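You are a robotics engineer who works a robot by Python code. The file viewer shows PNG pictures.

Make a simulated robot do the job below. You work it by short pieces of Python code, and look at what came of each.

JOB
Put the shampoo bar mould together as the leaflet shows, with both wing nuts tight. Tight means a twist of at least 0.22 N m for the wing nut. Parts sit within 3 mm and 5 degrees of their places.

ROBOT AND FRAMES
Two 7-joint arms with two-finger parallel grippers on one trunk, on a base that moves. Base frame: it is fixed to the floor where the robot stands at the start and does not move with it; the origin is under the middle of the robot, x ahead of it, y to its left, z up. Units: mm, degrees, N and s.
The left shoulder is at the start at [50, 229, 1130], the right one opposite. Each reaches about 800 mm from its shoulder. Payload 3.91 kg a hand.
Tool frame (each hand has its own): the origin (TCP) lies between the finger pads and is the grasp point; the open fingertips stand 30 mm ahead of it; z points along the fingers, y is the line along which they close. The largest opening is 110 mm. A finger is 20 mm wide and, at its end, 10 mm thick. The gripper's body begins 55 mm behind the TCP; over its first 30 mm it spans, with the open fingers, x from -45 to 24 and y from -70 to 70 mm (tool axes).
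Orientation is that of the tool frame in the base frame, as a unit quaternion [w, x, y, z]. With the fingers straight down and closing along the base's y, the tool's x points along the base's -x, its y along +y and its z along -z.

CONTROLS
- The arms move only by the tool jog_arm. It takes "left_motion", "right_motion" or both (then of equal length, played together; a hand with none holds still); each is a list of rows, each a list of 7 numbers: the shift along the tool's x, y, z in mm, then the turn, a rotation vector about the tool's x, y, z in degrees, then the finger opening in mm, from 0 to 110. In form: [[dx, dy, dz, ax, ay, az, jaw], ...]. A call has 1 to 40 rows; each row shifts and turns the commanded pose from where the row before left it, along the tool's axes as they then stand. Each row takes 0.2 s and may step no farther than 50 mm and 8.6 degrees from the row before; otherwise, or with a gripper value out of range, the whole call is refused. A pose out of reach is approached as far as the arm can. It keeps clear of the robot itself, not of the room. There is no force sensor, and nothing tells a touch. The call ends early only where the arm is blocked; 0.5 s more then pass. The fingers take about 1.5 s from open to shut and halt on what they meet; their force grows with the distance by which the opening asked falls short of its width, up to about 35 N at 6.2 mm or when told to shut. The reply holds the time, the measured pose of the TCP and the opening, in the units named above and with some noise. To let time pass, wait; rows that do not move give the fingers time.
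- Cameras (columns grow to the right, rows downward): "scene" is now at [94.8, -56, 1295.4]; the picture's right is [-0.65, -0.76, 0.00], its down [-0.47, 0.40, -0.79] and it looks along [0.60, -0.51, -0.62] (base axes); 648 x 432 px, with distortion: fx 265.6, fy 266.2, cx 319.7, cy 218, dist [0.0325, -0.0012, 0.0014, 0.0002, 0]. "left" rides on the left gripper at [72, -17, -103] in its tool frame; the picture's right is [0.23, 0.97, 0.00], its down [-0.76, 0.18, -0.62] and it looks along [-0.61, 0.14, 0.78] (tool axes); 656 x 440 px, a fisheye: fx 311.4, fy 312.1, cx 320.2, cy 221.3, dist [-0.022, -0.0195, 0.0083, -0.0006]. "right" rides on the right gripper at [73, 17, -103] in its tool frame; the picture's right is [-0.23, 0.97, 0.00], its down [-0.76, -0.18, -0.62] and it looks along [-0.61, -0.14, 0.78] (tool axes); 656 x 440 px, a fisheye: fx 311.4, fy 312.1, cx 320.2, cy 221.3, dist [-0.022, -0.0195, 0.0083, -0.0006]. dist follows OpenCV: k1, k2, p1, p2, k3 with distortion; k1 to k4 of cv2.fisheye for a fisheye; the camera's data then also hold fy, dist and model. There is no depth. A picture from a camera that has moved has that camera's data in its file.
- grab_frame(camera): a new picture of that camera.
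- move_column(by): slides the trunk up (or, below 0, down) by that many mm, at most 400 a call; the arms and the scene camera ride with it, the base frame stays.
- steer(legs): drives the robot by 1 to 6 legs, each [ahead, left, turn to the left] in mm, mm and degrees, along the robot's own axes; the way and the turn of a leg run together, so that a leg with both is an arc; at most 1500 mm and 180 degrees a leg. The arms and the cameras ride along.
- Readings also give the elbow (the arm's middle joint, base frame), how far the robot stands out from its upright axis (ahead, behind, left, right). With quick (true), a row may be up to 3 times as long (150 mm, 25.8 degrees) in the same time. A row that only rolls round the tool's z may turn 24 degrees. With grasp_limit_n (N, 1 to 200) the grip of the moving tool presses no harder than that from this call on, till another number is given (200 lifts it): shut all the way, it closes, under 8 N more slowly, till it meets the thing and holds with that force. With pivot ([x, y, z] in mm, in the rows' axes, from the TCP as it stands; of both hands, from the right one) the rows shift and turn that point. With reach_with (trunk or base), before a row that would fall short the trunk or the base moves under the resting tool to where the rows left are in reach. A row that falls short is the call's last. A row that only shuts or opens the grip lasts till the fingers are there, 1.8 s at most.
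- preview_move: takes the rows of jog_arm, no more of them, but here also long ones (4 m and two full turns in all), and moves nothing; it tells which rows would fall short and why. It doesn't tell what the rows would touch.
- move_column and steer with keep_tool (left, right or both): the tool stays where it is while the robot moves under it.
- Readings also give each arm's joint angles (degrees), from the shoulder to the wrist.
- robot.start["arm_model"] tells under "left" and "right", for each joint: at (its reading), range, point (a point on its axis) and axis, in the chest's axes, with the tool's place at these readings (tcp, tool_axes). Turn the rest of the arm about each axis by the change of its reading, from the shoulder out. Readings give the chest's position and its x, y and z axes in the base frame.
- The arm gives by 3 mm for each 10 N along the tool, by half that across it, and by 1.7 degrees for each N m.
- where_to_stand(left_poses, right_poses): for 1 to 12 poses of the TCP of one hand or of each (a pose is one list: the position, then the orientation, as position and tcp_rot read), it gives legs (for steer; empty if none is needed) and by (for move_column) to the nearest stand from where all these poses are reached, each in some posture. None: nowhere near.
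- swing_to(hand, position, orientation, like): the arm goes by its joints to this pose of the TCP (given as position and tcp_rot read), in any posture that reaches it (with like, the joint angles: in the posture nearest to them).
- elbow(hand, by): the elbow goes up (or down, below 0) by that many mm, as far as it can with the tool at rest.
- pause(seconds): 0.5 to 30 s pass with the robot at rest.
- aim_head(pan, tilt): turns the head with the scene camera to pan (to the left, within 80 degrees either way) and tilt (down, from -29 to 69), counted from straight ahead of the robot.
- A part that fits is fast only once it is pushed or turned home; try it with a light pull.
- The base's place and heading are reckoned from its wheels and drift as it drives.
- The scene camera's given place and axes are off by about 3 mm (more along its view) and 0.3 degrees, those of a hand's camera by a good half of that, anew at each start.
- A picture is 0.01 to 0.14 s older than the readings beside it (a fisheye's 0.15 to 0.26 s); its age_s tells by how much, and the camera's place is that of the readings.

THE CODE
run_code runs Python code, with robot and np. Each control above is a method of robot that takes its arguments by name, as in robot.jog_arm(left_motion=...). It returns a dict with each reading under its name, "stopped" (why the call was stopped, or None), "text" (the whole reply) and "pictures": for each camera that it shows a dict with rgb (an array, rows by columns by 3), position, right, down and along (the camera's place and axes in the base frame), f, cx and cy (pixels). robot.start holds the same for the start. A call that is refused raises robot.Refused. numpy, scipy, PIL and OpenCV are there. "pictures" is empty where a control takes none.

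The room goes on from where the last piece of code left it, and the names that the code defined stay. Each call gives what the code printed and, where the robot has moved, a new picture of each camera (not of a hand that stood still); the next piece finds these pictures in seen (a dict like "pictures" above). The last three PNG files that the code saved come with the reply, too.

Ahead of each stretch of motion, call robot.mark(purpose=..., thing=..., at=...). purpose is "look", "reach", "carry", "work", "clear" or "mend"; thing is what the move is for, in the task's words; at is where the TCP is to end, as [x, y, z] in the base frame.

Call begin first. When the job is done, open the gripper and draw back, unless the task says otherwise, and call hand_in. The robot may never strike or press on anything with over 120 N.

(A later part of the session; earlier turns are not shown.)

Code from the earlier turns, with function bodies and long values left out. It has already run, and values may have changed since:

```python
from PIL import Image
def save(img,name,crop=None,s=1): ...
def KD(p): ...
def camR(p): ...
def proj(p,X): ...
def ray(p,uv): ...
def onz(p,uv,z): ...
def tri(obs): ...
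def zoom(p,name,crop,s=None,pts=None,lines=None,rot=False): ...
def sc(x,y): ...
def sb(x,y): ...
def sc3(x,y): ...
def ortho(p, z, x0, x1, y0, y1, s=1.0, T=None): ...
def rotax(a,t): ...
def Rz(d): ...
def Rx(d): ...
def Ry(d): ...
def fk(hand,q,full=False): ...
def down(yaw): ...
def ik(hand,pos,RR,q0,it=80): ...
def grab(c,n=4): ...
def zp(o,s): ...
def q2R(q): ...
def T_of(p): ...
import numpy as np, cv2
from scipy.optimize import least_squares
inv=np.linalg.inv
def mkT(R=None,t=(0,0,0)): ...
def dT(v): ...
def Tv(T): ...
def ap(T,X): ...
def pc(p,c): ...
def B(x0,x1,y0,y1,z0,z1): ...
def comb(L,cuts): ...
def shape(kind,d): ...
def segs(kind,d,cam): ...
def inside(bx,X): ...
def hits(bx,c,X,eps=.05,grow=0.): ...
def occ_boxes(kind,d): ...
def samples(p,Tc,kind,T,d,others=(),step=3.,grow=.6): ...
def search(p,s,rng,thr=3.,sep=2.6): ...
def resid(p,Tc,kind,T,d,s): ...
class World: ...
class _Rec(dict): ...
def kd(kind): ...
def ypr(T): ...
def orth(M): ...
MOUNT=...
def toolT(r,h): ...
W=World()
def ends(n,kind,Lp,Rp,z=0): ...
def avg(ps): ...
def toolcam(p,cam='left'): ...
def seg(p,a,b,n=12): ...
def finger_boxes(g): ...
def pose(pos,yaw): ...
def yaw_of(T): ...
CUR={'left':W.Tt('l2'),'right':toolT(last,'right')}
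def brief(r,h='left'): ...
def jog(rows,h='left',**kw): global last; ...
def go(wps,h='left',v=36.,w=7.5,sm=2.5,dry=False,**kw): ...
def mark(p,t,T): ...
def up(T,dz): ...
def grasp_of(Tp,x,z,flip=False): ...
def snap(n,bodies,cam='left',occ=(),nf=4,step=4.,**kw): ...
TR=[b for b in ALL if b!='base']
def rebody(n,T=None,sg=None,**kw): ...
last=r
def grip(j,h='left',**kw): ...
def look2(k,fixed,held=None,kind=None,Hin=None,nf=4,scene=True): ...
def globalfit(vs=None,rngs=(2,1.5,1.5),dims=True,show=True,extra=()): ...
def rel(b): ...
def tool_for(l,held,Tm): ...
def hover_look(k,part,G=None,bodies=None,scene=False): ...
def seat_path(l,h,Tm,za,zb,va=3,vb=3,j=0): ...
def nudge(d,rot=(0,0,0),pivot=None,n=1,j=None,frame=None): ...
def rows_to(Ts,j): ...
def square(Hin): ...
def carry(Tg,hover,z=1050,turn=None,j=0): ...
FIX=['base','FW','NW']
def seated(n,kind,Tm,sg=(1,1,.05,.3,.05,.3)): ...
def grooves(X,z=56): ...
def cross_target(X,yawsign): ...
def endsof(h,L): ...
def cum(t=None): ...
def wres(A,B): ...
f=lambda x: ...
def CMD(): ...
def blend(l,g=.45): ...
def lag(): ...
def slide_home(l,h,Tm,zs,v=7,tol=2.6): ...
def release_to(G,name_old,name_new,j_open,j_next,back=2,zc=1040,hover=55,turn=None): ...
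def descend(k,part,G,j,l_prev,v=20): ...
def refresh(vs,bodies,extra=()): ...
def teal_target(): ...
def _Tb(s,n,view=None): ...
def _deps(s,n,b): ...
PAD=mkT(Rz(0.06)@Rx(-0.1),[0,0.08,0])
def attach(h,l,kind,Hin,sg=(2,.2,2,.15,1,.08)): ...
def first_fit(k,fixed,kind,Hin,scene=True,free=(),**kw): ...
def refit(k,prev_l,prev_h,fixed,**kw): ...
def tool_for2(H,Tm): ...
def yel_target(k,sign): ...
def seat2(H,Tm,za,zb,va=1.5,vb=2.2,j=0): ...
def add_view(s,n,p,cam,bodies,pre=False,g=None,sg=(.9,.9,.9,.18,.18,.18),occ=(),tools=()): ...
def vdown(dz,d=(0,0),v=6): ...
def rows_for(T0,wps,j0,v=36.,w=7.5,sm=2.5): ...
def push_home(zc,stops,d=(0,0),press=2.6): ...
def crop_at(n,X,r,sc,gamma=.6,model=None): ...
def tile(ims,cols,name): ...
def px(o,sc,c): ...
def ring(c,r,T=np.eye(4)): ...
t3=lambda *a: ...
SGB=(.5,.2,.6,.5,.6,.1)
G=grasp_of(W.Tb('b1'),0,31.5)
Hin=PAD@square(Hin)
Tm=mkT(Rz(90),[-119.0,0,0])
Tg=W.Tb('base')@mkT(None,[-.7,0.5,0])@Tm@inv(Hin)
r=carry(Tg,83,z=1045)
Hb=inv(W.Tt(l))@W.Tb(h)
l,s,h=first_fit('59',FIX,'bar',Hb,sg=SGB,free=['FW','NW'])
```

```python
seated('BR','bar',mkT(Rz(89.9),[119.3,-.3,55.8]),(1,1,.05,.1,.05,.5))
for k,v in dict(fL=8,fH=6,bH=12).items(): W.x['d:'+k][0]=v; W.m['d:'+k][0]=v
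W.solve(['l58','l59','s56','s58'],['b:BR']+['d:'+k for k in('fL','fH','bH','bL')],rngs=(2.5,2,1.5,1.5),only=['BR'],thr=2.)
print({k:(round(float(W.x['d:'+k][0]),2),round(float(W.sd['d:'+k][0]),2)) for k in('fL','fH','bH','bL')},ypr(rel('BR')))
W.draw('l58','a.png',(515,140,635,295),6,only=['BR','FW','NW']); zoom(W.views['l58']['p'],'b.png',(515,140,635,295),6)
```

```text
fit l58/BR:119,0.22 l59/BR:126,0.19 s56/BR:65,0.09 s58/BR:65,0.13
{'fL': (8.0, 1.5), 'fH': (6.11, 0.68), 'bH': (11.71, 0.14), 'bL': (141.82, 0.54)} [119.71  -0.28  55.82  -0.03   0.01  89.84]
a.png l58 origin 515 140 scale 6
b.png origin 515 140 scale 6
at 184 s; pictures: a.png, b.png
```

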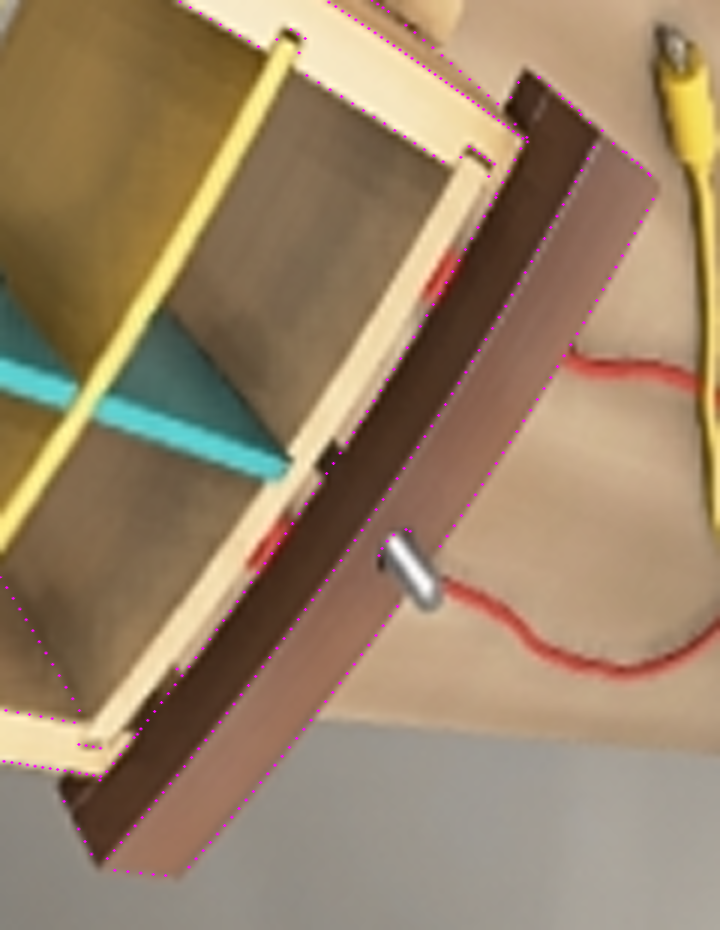

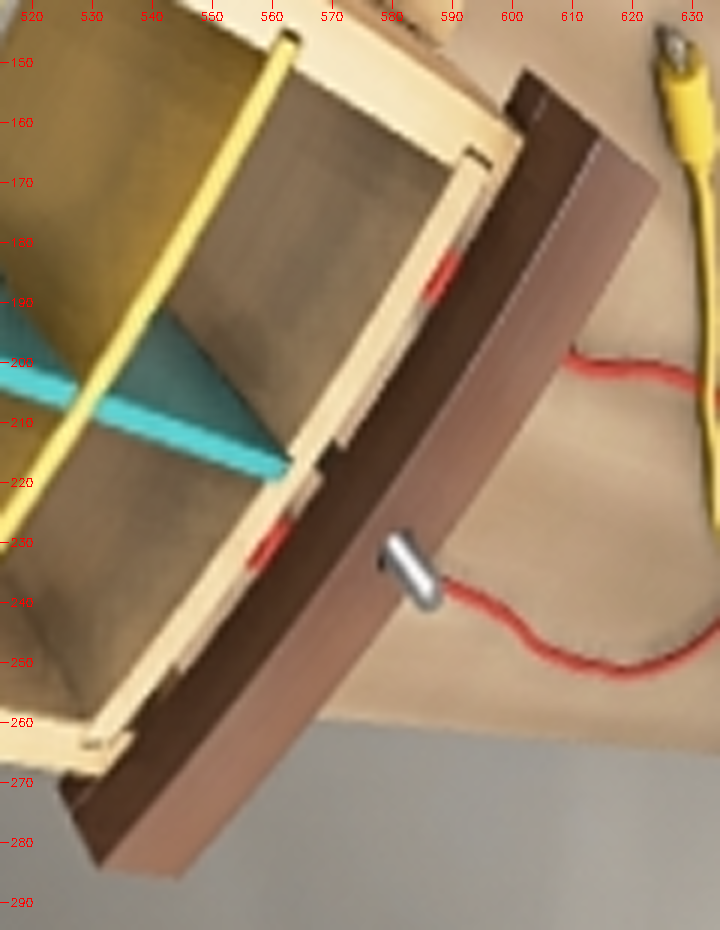

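```python
def nut_lines(c,yaw,zb,R=7.5,H=10,ri=3,wing=((7,1),(15,4),(20,12),(20,17),(17,19),(7,9))):
    T=mkT(Rz(yaw),[c[0],c[1],zb]); L=[ring((0,0,H),R,T),ring((0,0,H),ri,T),ring((0,0,0),R,T)]
    for s_ in(-1,1): L.append(ap(T,[[s_*a,0,b] for a,b in wing]))
    return L
ZT=W.x['zt'][0]
ims=[crop_at(n,[*c,878],36,6,.8,nut_lines(c,y,ZT)) for c,y,ns in [((518.8,-166.75),112.7,['l46','l47','l57']),((666.4,-174.65),137.2,['l46','l56','l57'])] for n in ns]
tile(ims,3,'a.png')
tile([crop_at(n,[*c,878],36,6,.8) for c,y,ns in [((518.8,-166.75),112.7,['l46','l47','l57']),((666.4,-174.65),137.2,['l46','l56','l57'])] for n in ns],3,'b.png')
```

```text
at 184 s; pictures: a.png, b.png
```

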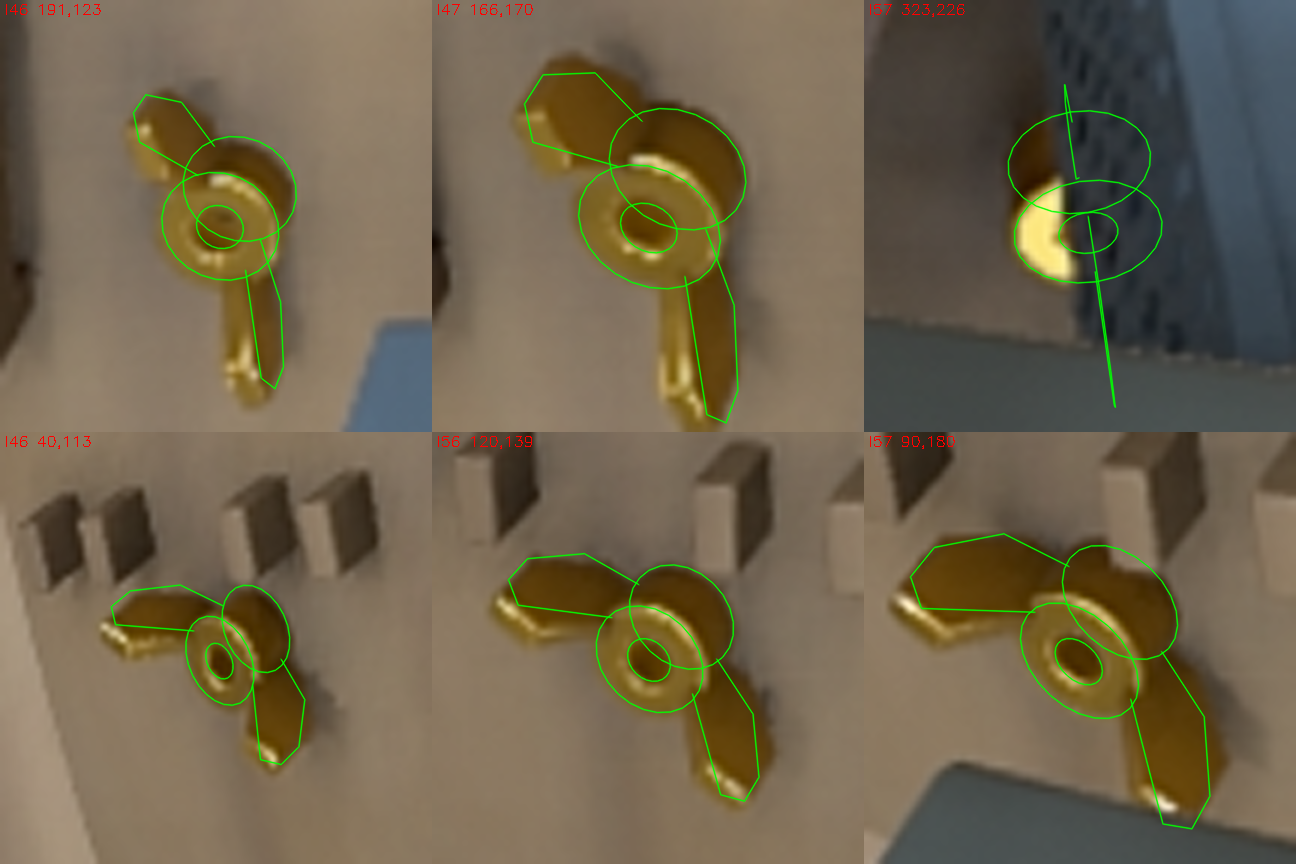

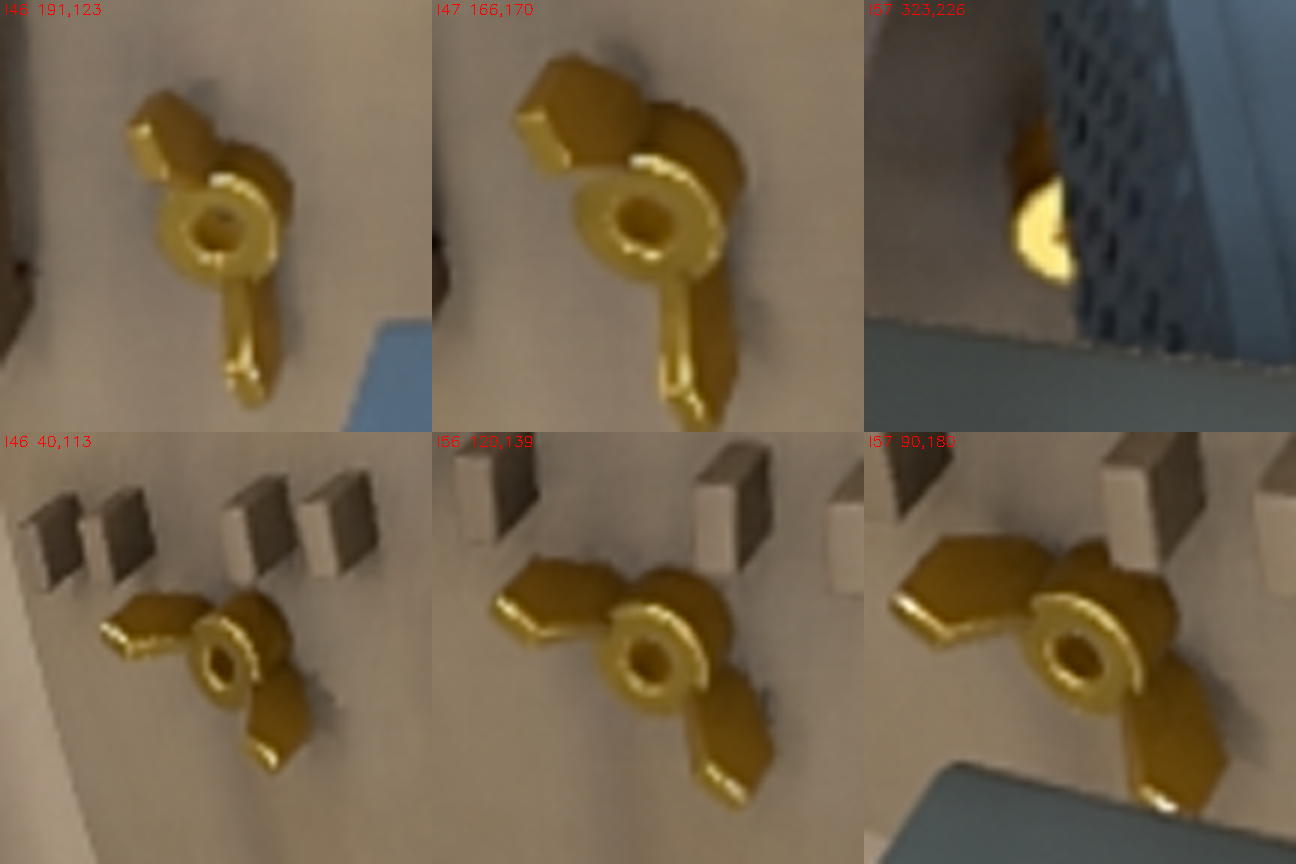

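```python
seated('BL','bar',mkT(Rz(89.9),[-118.9,0,55.8]),(1,1,.05,.1,.05,.5)); FIX.append('BL')
G=pose([518.8,-166.75,ZT+32],289.5)
r=release_to(G,'clamp bar','wing nut',34,30,back=1.5,hover=35,zc=1040)
l='l60'; snap(l,['tray'],nf=6); W.solve([l],['v:'+l],rngs=(5,3,2)); blend(l); print(W.x['v:'+l])
tile([crop_at(l,[518.8,-166.75,878],50,6,.8,m) for m in(None,nut_lines((518.8,-166.75),109.5,ZT))],2,'a.png')
snap('s60',FIX,'scene',nf=3); refresh(['s60'],['BR','BL']); W.draw('s60','b.png',(220,125,410,245),7)
```

```text
t 185.0 stopped None | read [ 433.   -620.    971.4  -179.69    0.27  -13.89] open 33.4 q [88.2, 51.1, -83.4, 109.9, -89.2, 95.5, 83.4] chest z 1137.1
   meant [ 434.38 -618.31  969.94 -179.9    -0.    -13.79]
t 189.9 stopped None | read [ 518.   -168.7   937.7   179.74    0.37  -70.46] open 31.0 q [84.6, 115.4, -88.2, 99.5, -88.4, 86.9, -47.9] chest z 1134.9
   meant [ 518.8  -166.75  936.31  180.      0.    -70.5 ]
fit l60/tray:127,0.08
residual (mould axes) [ 0.93 -0.88  3.48] [-0.36  0.36  0.09]
[ 0.07  2.5  -1.23 -0.26 -0.03 -0.04]
BR [119.43  -0.12  55.8    0.     0.    89.81] [0.63 0.43 0.05 0.1  0.05 0.36]
BL [-118.81    0.39   55.8     0.      0.     89.88] [0.65 0.4  0.05 0.1  0.05 0.37]
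b.png s60 origin 220 125 scale 7
at 190 s; pictures: scene, left, a.png, b.png
```

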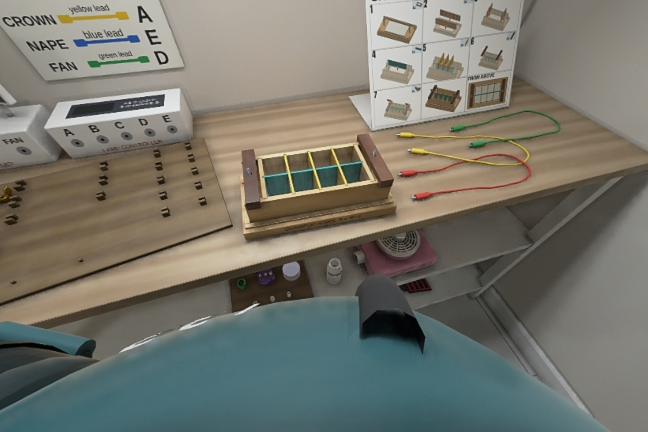

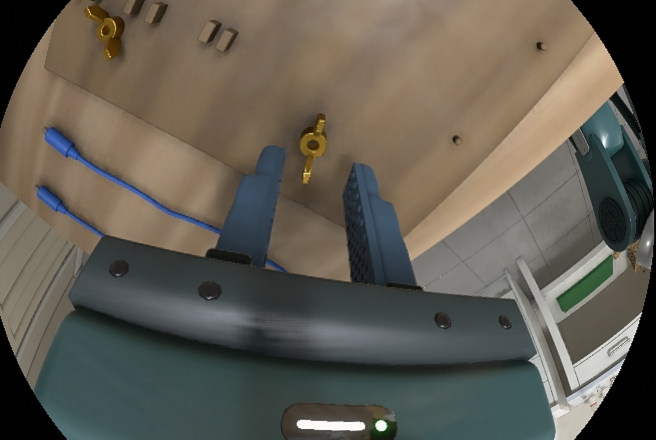

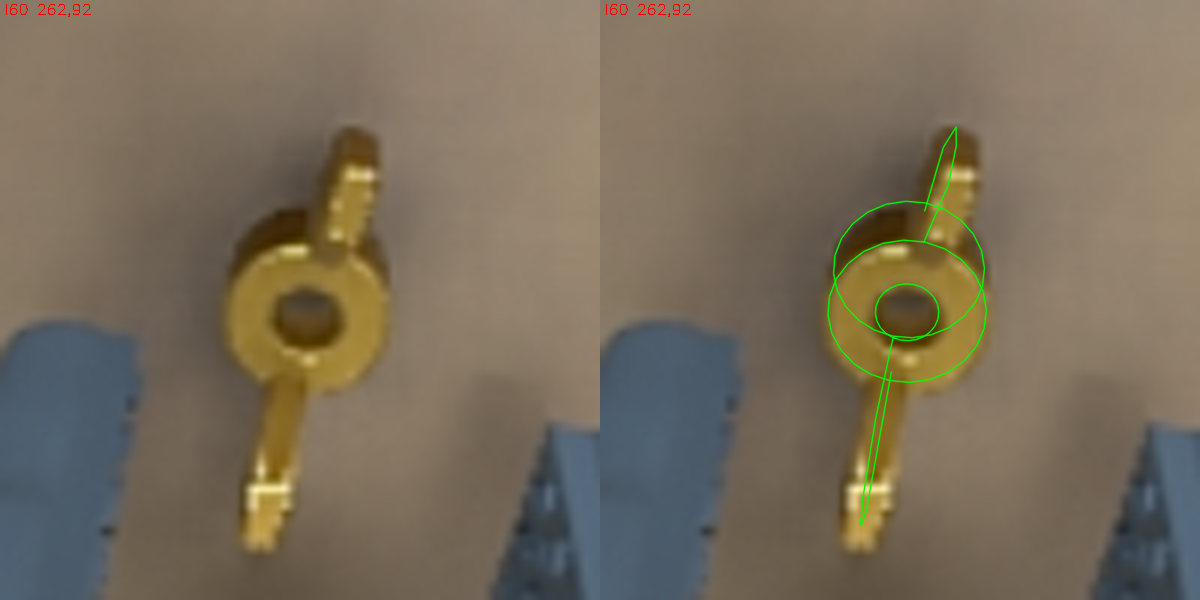

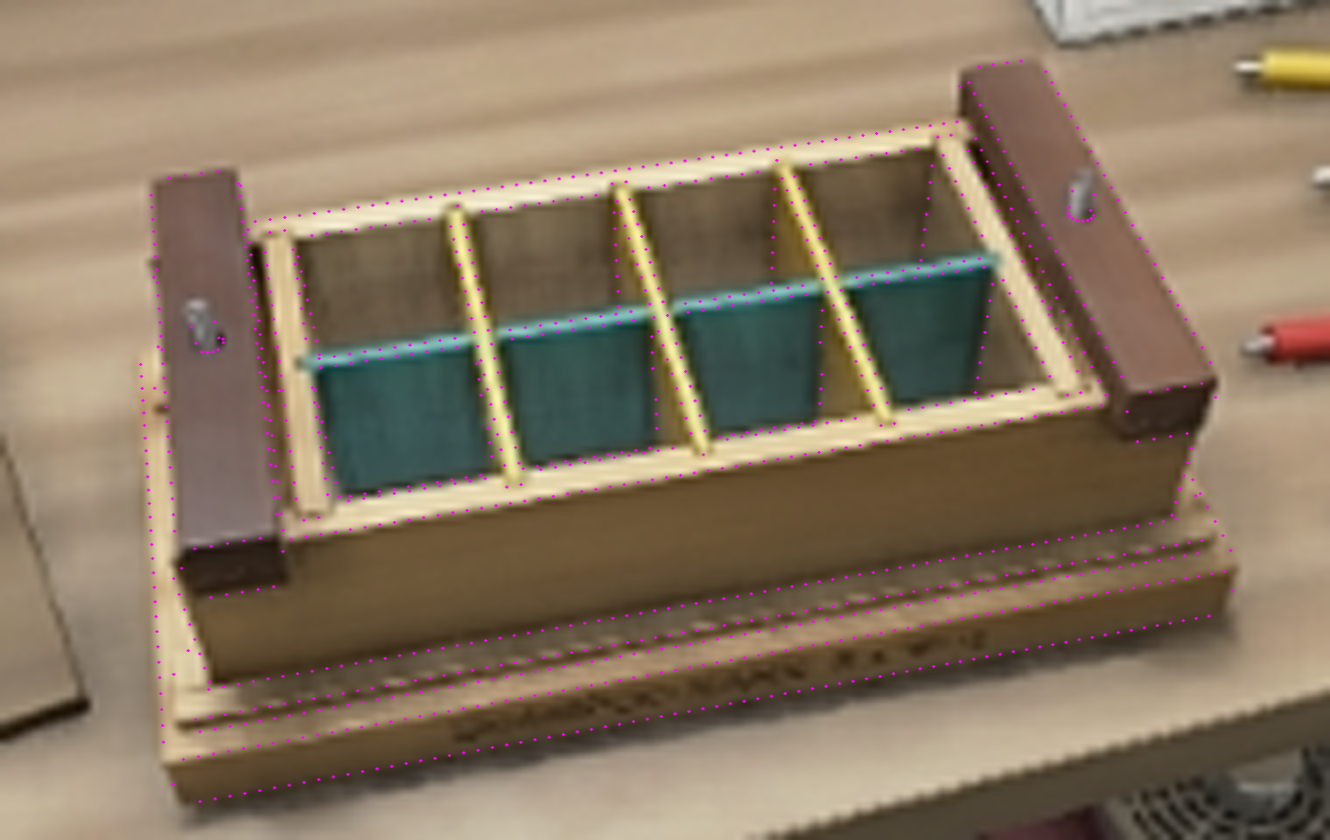

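```python
def tcam(n,Tt=None):
    """camera dict for picture n with the tool at Tt (identity: tool frame)"""
    p=dict(W.views[n]['p']); T=(np.eye(4) if Tt is None else Tt)@W.mount('left'); p.update(position=T[:3,3],right=T[:3,0],down=T[:3,1],along=T[:3,2]); return p
def fit_rings(p,c0,rings,freez=False,skip=None,its=(4,2.5,1.5)):
    c=np.array(c0,float); t=np.linspace(0,2*np.pi,72,endpoint=False)
    for rng in its:
        Ms=[]
        for R,dz,m in rings:
            tt=t[m(np.degrees(t))]; U=np.c_[R*np.cos(tt),R*np.sin(tt),np.full(len(tt),dz)]; uv=proj(p,c+U); tg=proj(p,c+U+.05*np.c_[-np.sin(tt),np.cos(tt),0*tt])-uv; tg/=np.linalg.norm(tg,axis=1)[:,None]
            sm=search(p,dict(uv=uv,tg=tg,si=np.zeros(len(uv),int),X=c+U),rng,thr=2.); Ms.append((U,sm))
        def f(x):
            o=[]
            for i,(U,sm) in enumerate(Ms):
                k=1+x[3+i]/np.hypot(U[0,0],U[0,1]); o.append(((proj(p,np.r_[x[:2],x[2] if freez else c[2]]+U*[k,k,1])-sm['q'])*sm['n']).sum(1)*np.sqrt(sm['w']))
            return np.r_[np.concatenate(o),x[3:]*2,(x[2]-c[2])*1e-3]
        o=least_squares(f,np.r_[c,np.zeros(len(rings))],loss='soft_l1',f_scale=.3); c=np.r_[o.x[:2],o.x[2] if freez else c[2]]
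    return c,o.x[3:],float(np.median(np.abs(o.fun)))
def show_tool(n,c,L,r=45,sc=7,g=.8):
    p=tcam(n); u=proj(p,c)[0]; x0,y0=int(u[0]-r),int(u[1]-r)
    im=cv2.resize((np.clip(p['f32'][y0:y0+2*r,x0:x0+2*r]/255,0,1)**g*255).astype(np.uint8),None,fx=sc,fy=sc,interpolation=cv2.INTER_CUBIC)
    for l_ in L or []:
        q=(proj(p,l_)-[x0,y0]+.5)*sc-.5; cv2.polylines(im,[(q*16).astype(np.int32)],False,(0,255,0),1,cv2.LINE_AA,4)
    cv2.putText(im,'%s %d,%d'%(n,x0,y0),(4,14),0,.5,(255,0,0),1); return im
nowing=lambda a:(np.abs((a+90)%180-90)>28)
allr=lambda a:a>-1
zc=CMD()[2,3]; zg=(T_of(W.views['l60']['p'])@inv(MOUNT['left']))[2,3]; print('tool z cmd',zc,'cam',zg,'read',last['left_position'][2],'tray',ZT)
p=tcam('l60'); zt_=937.0-ZT-10
c,dr,e=fit_rings(p,[0,0,zt_],[(7.5,0,nowing),(3.1,0,allr)]); print(c,dr,e)
f=px((262,92),6,(0,0))
for uv in [(357,175),(268,490)]: print(onz(p,f(*uv),zt_-9.5))
tile([show_tool('l60',c,[ring(c,7.5+dr[0]),ring(c,3.1+dr[1])])],1,'a.png')
```

```text
tool z cmd 936.3058909702524 cam 936.9202588354029 read 937.7 tray 869.3058909702492
[ 0.84 -1.34 57.69] [0.08 0.21] 0.13261943862502484
[19.28 -1.02 48.19]
[-12.72  -1.9   48.19]
at 190 s; pictures: a.png
```

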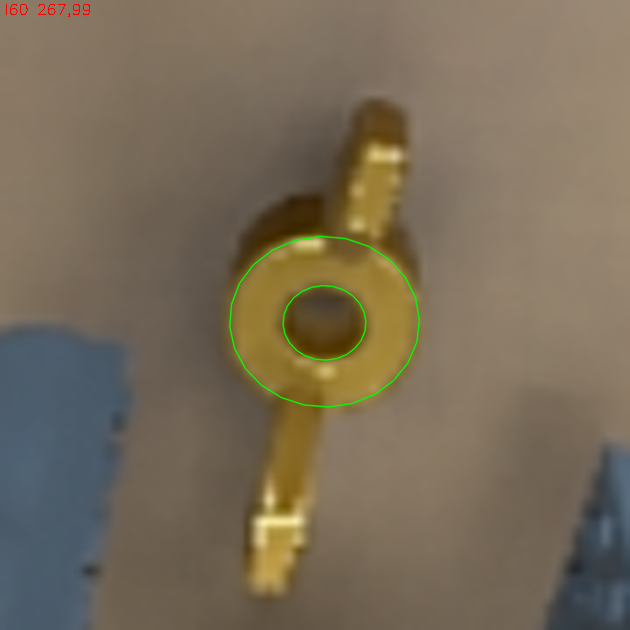

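```python
CUR['left']=CMD()
G=CUR['left']@dT(np.array([.6,-1.1,35.3,0,0,1.5]))
r=go([(G,25,14)])
l='l61'; snap(l,['tray'],nf=6)
zg=(T_of(W.views[l]['p'])@inv(MOUNT['left']))[2,3]; print('tool z cmd',CMD()[2,3],'cam',zg,'read',last['left_position'][2])
p=tcam(l); c,dr,e=fit_rings(p,[0,0,22.3],[(7.58,0,nowing),(3.31,0,allr)]); print(c,dr,e)
# second view of the same nut gives its depth
c60=fit_rings(tcam('l60'),[0,0,57.7],[(7.5,0,nowing),(3.1,0,allr)])[0]
pa=dict(W.views['l60']['p']); pb=dict(W.views[l]['p'])
X,e=tri([(tcam('l60',inv(dT(np.array([.6,-1.1,35.3,0,0,1.5])))),proj(tcam('l60'),c60)[0]),(tcam(l),proj(p,c)[0])]); print('tri',X,e)
tile([show_tool(l,c,[ring(c,7.58+dr[0]),ring(c,3.31+dr[1])],55,6)],1,'a.png')
```

```text
t 191.5 stopped None | read [ 519.4  -168.4   903.5   179.89    0.35  -71.86] open 25.5 q [83.0, 114.4, -93.5, 98.7, -88.8, 80.3, -49.2] chest z 1134.9
   meant [ 520.04 -166.95  901.01  180.      0.    -72.  ]
tool z cmd 901.005890970253 cam 903.7601127790238 read 903.5
[ 0.1   0.18 22.3 ] [-0.11  0.15] 0.3270006005135039
tri [ 1.1  -0.22 20.54] [0.36, 0.43]
at 191 s; pictures: scene, left, a.png
```

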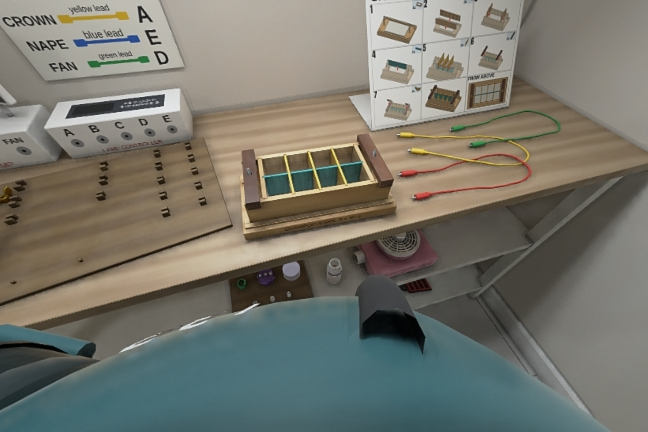

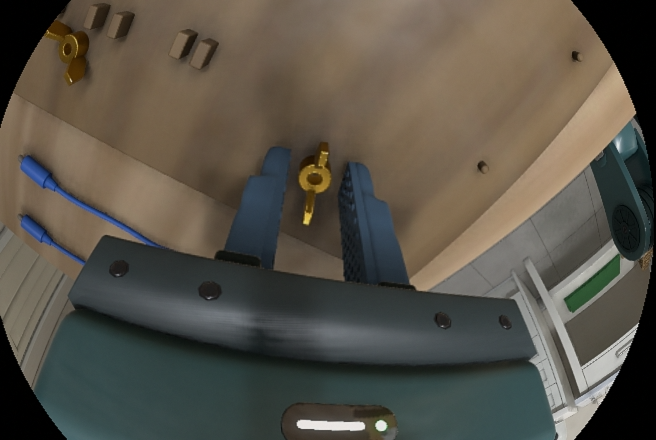

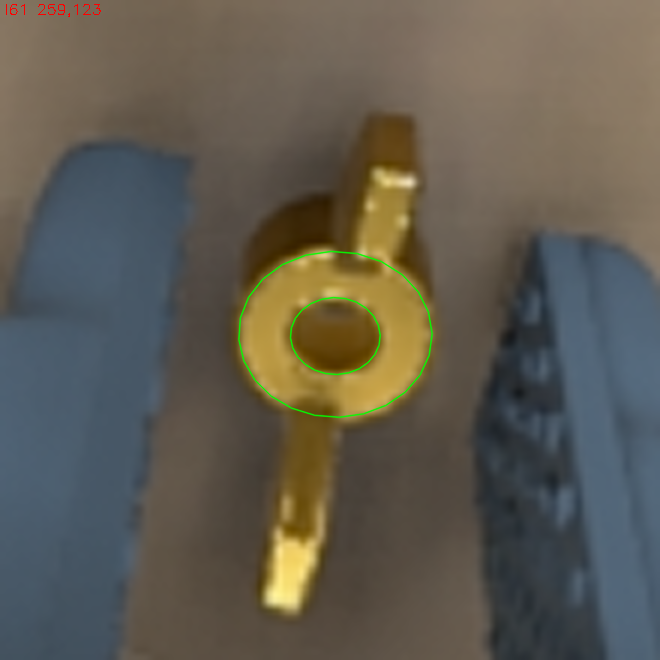

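```python
r=jog([[-.4,0,1.5,0,0,0,20],[0,0,0,0,0,0,0]])
l='l62'; snap(l,['tray'],nf=6)
zg=(T_of(W.views[l]['p'])@inv(MOUNT['left']))[2,3]; print('tool z cmd',CMD()[2,3],'cam',zg,'read',last['left_position'][2])
p=tcam(l); c,dr,e=fit_rings(p,[0,0,22.3],[(7.58,0,nowing),(3.31,0,allr)]); print(c,dr,e)
tile([show_tool(l,c,[ring(c,7.58+dr[0]),ring(c,3.31+dr[1])],55,6)],1,'a.png')
```

```text
t 192.1 stopped None | read [ 519.8  -168.8   902.7   179.8     0.28  -72.18] open 14.6 q [83.0, 114.4, -93.7, 98.6, -88.8, 80.0, -49.7] chest z 1134.9
   meant [ 519.91 -166.57  899.51  180.      0.    -72.  ]
tool z cmd 899.5058909702531 cam 900.8226372829544 read 902.7
[-0.77  0.37 22.3 ] [-0.02  0.22] 0.3317338300479816
at 192 s; pictures: scene, left, a.png
```

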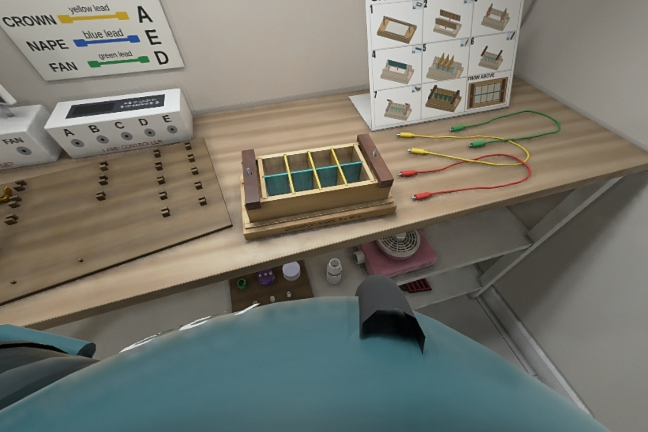

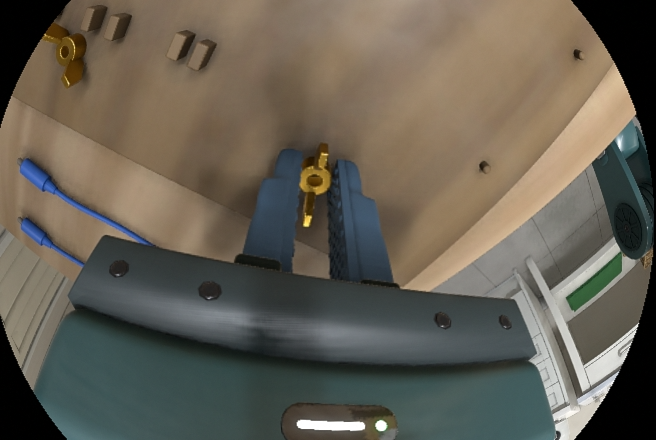

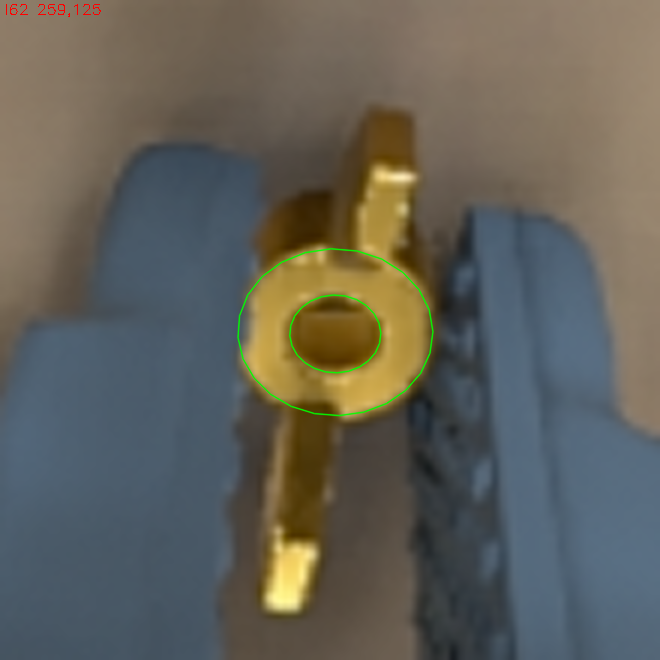

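```python
CUR['left']=CMD()
Mb=W.Tb('base'); STR=np.array([119.5,-.25,0]); STL=np.array([-118.95,.05,0])
def stud_pose(st,z,yaw,off=(0,0)):
    """tool pose with tool-frame point off on the stud axis, TCP at mould height z"""
    T=pose(ap(W.Tb('base'),[st[0],st[1],z]),yaw); return T@mkT(None,[-off[0],-off[1],0])
Y0=yaw_of(Mb)+90; print(Y0)
Tg=stud_pose(STR+[-.2,.2,0],68+32.3,Y0,(-.8,.3))
mark('carry','wing nut',up(Tg,10))
r=carry(Tg,16,z=1040)
def nut_look(k,st,zn=22.3,scene=True,fit=True,free=()):
    l,s='l'+k,'s'+k; snap(l,FIX,nf=5); W.solve([l],['v:'+l],rngs=(6,4,3,2,1.5),verbose=False)
    if free: W.solve([l],['v:'+l]+['b:'+b for b in free],rngs=(2,1.5),verbose=False)
    Tt=W.Tt(l); e=wres(CMD(),Tt); R=W.Tb('base')[:3,:3]
    print('tool in mould',ypr(inv(W.Tb('base'))@Tt),'residual',R.T@e[:3],R.T@e[3:],'fit',np.median(np.concatenate([np.abs(m[2]['off']) for m in W.M])).round(2))
    print('stud tip in tool',ap(inv(Tt)@W.Tb('base'),[st[0],st[1],80]))
    if scene:
        snap(s,FIX,'scene',tools=[(last['left_opening'],Tt)],nf=4); W.solve([s],['v:'+s],rngs=(3,2,1.5),verbose=False)
    if fit:
        c,dr,e=fit_rings(tcam(l),[0,0,zn],[(7.58,0,nowing),(3.4,0,allr)]); print('nut in tool',c,dr,round(e,2),'in mould',ap(inv(W.Tb('base'))@Tt,c)); return l,s,c
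    return l,s,None
l,s,c=nut_look('63',STR)
Tt=W.Tt(l); Ln=[ap(Tt,x) for x in nut_lines(c,0,0)]
NL=lambda c:[ring(c,7.5),ring(c,3.3),ring(c+[0,0,10],7.5)]
SL=lambda st:[ring((st[0],st[1],80),2,W.Tb('base')),ring((st[0],st[1],68),3,W.Tb('base'))]
tile([show_tool(l,c,NL(c)+[ap(inv(Tt),x) for x in SL(STR)],45,7),show_tool(l,c,None,45,7)],2,'a.png')
tile([crop_at(s,ap(Tt,c+[0,0,6]),18,17,.7,m) for m in([ap(Tt,x) for x in NL(c)]+SL(STR),None)],2,'b.png')
```

```text
346.1470573247965
t 198.3 stopped None | read [ 375.   -851.8  1000.7  -179.91    0.24  -13.78] open 14.6 q [93.2, 5.8, -84.1, 64.7, -89.5, 97.1, 83.8] chest z 1135.1
   meant [ 375.79 -849.94 1000.24  180.      0.    -13.85]
tool in mould [ 120.33    0.02  117.06 -179.95    0.22   90.13] residual [ 1.33 -0.73  0.76] [-0.22  0.05  0.13] fit 0.23
stud tip in tool [-0.13 -0.8  37.06]
nut in tool [-0.77  0.37 22.3 ] [ 0.14 -0.14] 0.17 in mould [120.68  -0.83  94.76]
at 198 s; pictures: scene, left, a.png, b.png
```

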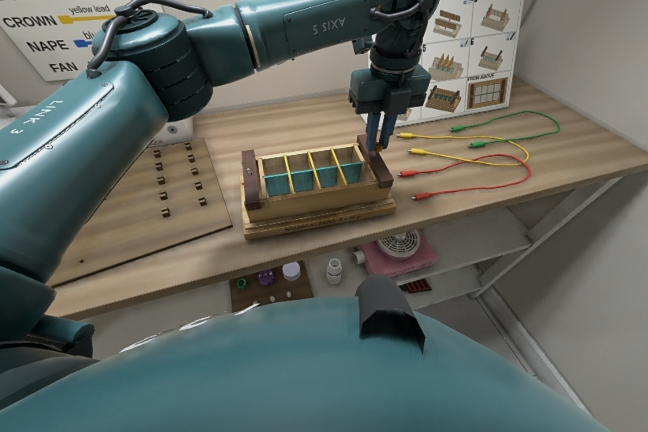

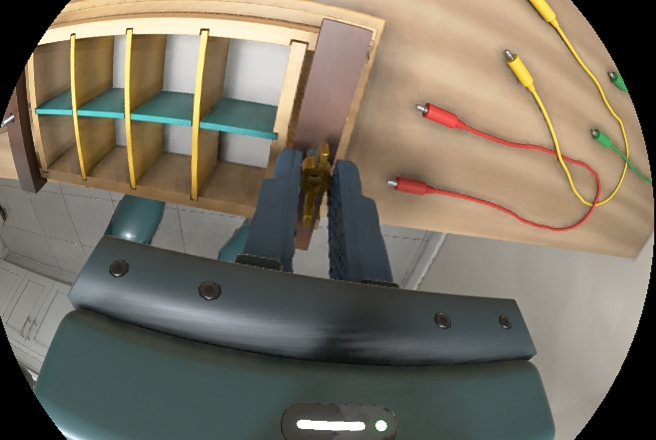

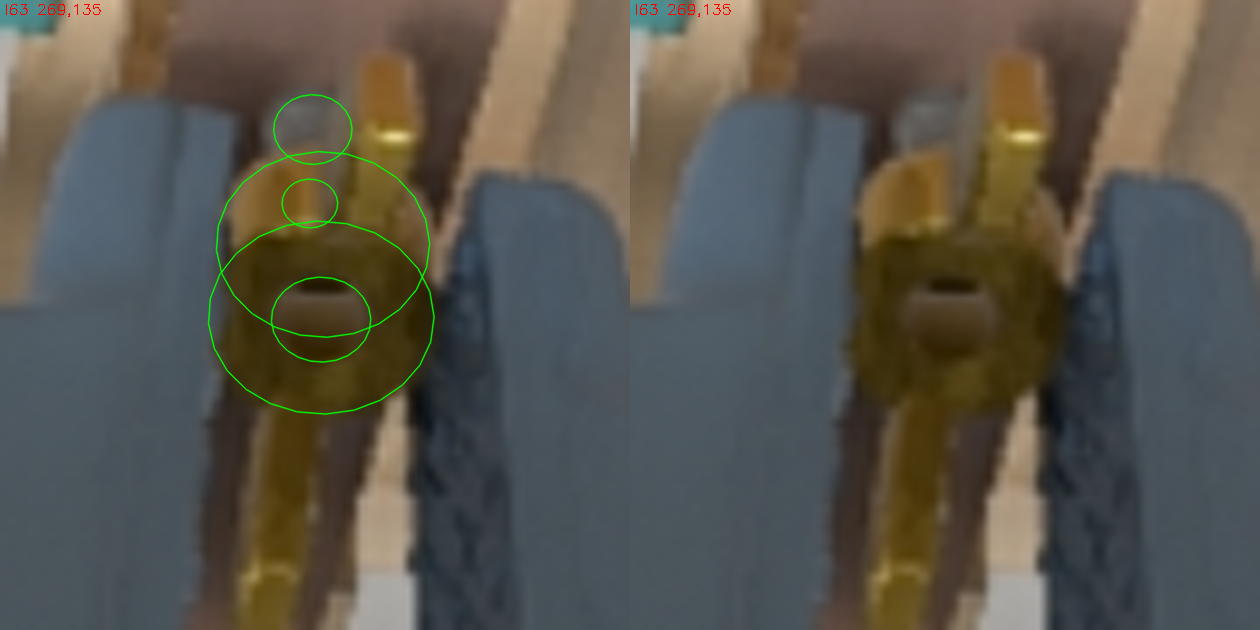

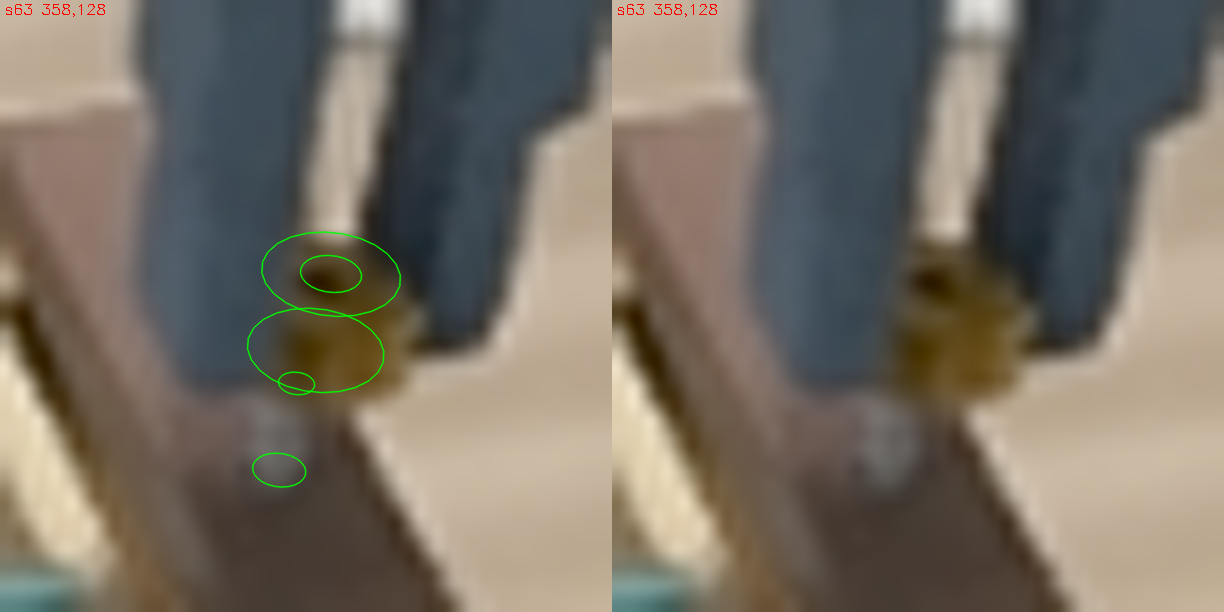

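```python
import inspect
l,s,c=nut_look('64',STR)
Image.fromarray(W.views[l]['p']['rgb']).save('a.png')
X=ap(W.Tb('base'),[STR[0],STR[1],82])
tile([crop_at(l,X,70,5),crop_at(s,X,35,10)],2,'b.png')
print(lag())
```

```text
tool in mould [ 120.33    0.02  117.05 -179.95    0.22   90.13] residual [ 1.33 -0.73  0.75] [-0.21  0.05  0.13] fit 0.23
stud tip in tool [-0.13 -0.8  37.06]
nut in tool [-0.79  0.37 22.3 ] [ 0.14 -0.14] 0.18 in mould [120.69  -0.85  94.76]
[-0.79 -1.86  0.46  0.14  0.21  0.07]
at 198 s; pictures: a.png, b.png
```

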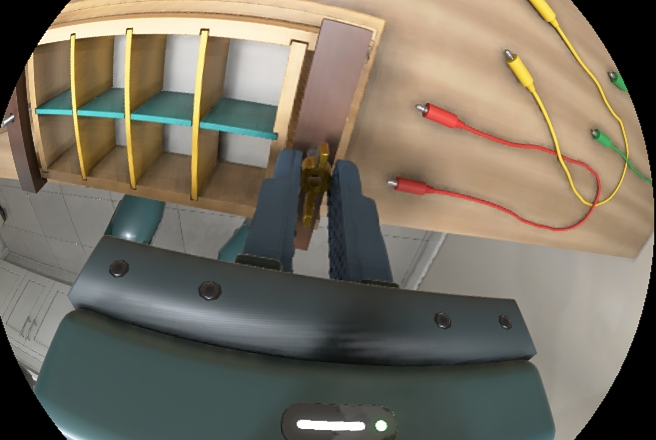

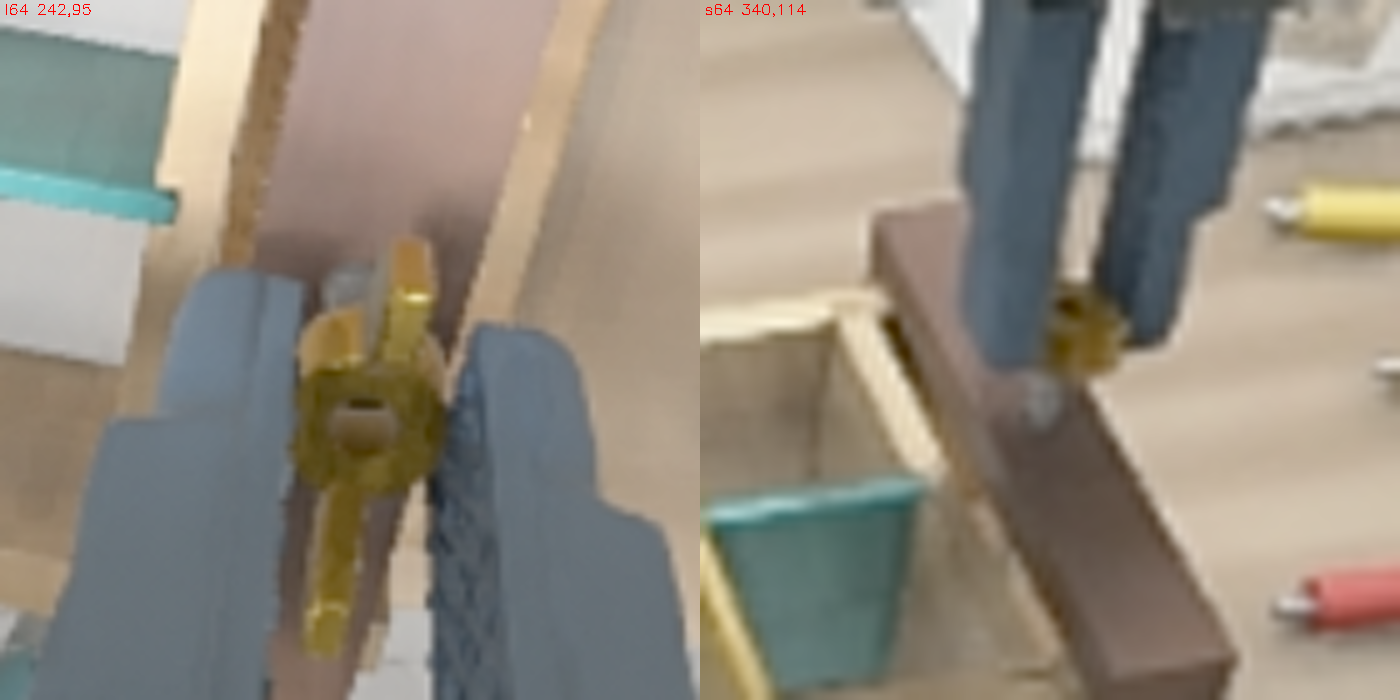

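```python
CUR['left']=CMD()
T=nudge([-0.55,0.3,-3.6]); mark('carry','wing nut',up(T,-3))
go([(T,0,12)])
l,s,c=nut_look('65',STR)
X=ap(W.Tb('base'),[STR[0],STR[1],82])
tile([crop_at(l,X,70,5),crop_at(s,X,35,10)],2,'b.png')
```

```text
t 199.2 stopped None | read [ 374.1  -850.9   997.7  -179.91    0.24  -13.78] open 14.6 q [92.9, 6.1, -84.3, 65.1, -89.7, 96.8, 83.8] chest z 1135.1
   meant [ 376.22 -849.48  996.64  180.      0.    -13.85]
tool in mould [ 119.69    0.26  113.56 -179.93    0.26   90.13] residual [ 1.24 -0.79  0.86] [-0.26  0.07  0.13] fit 0.24
stud tip in tool [-0.36 -0.15 33.56]
nut in tool [-0.84  0.44 22.3 ] [ 0.14 -0.09] 0.2 in mould [120.1   -0.68  91.26]
at 199 s; pictures: scene, left, b.png
```

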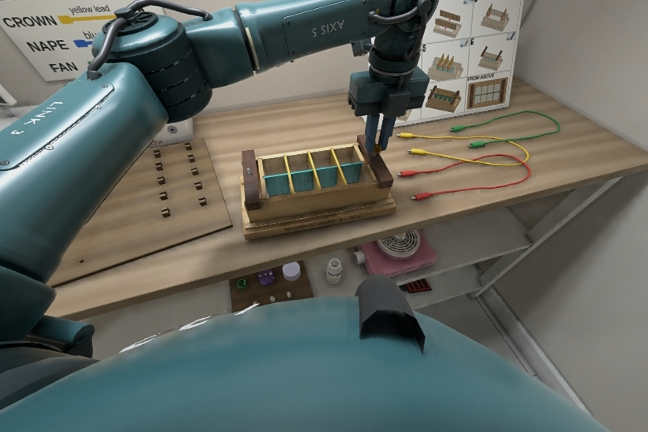

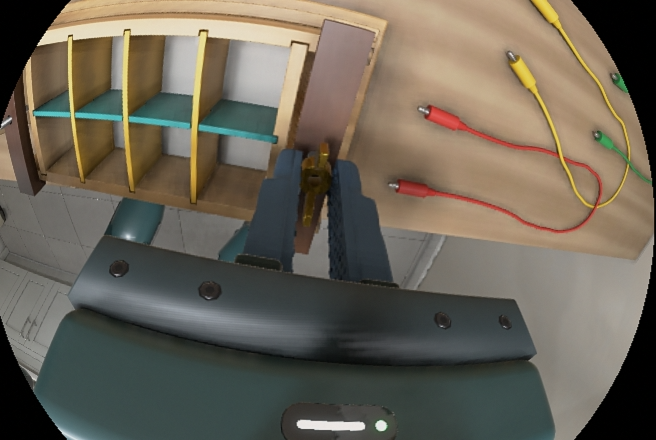

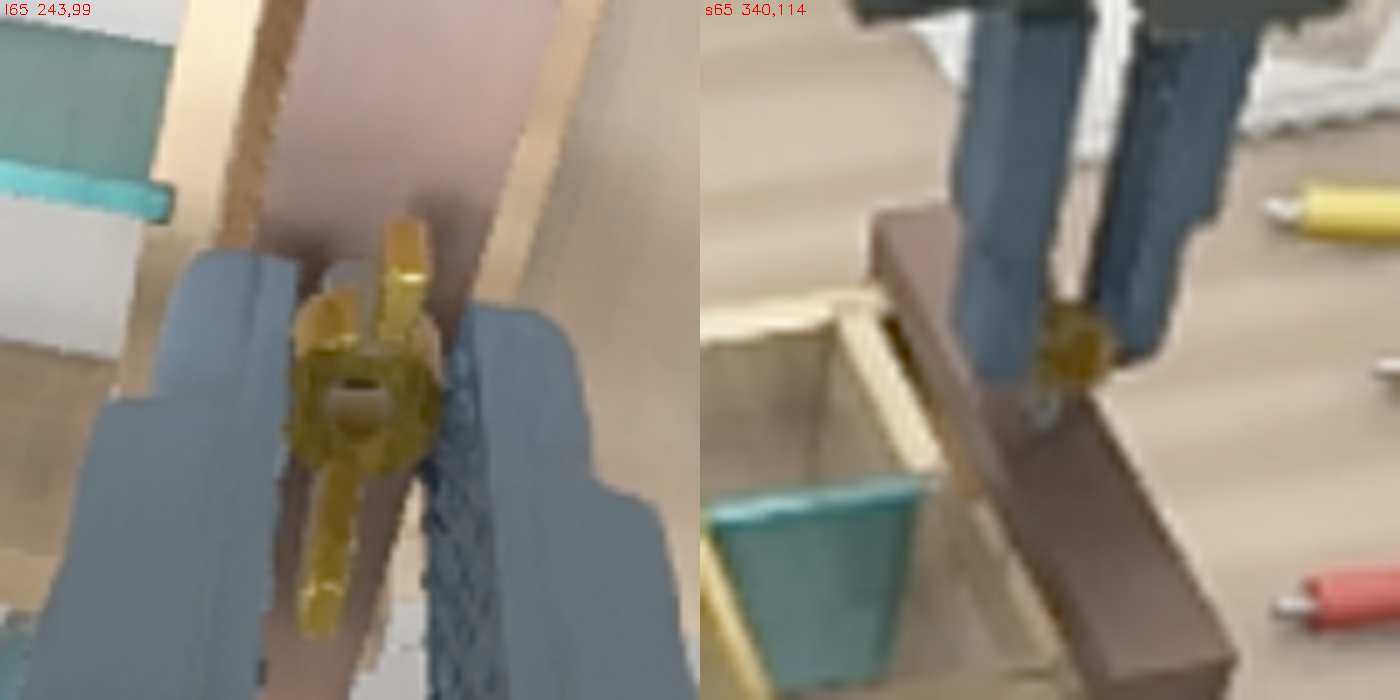

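```python
CUR['left']=CMD()
T1=nudge([-0.5,0.35,-0.3]); T2=up(T1,-3.7)
jog(rows_to([T1,up(T1,-1.8),T2],0))
l,s,c=nut_look('66',STR)
X=ap(W.Tb('base'),[STR[0],STR[1],82])
tile([crop_at(l,X,70,5),crop_at(s,X,35,10)],2,'b.png')
```

```text
t 200.1 stopped None | read [ 376.   -850.    992.9  -179.8     0.25  -13.78] open 14.6 q [92.5, 6.1, -84.5, 65.0, -89.9, 96.5, 83.7] chest z 1135.1
   meant [ 376.68 -849.07  992.64  180.      0.    -13.85]
tool in mould [ 118.87    1.61  110.25 -179.88    0.26   90.12] residual [0.92 0.21 1.55] [-0.26  0.11  0.12] fit 0.24
stud tip in tool [-1.72  0.69 30.26]
nut in tool [-0.8   0.41 22.3 ] [ 0.18 -0.09] 0.17 in mould [119.23   0.71  87.95]
at 200 s; pictures: scene, left, b.png
```

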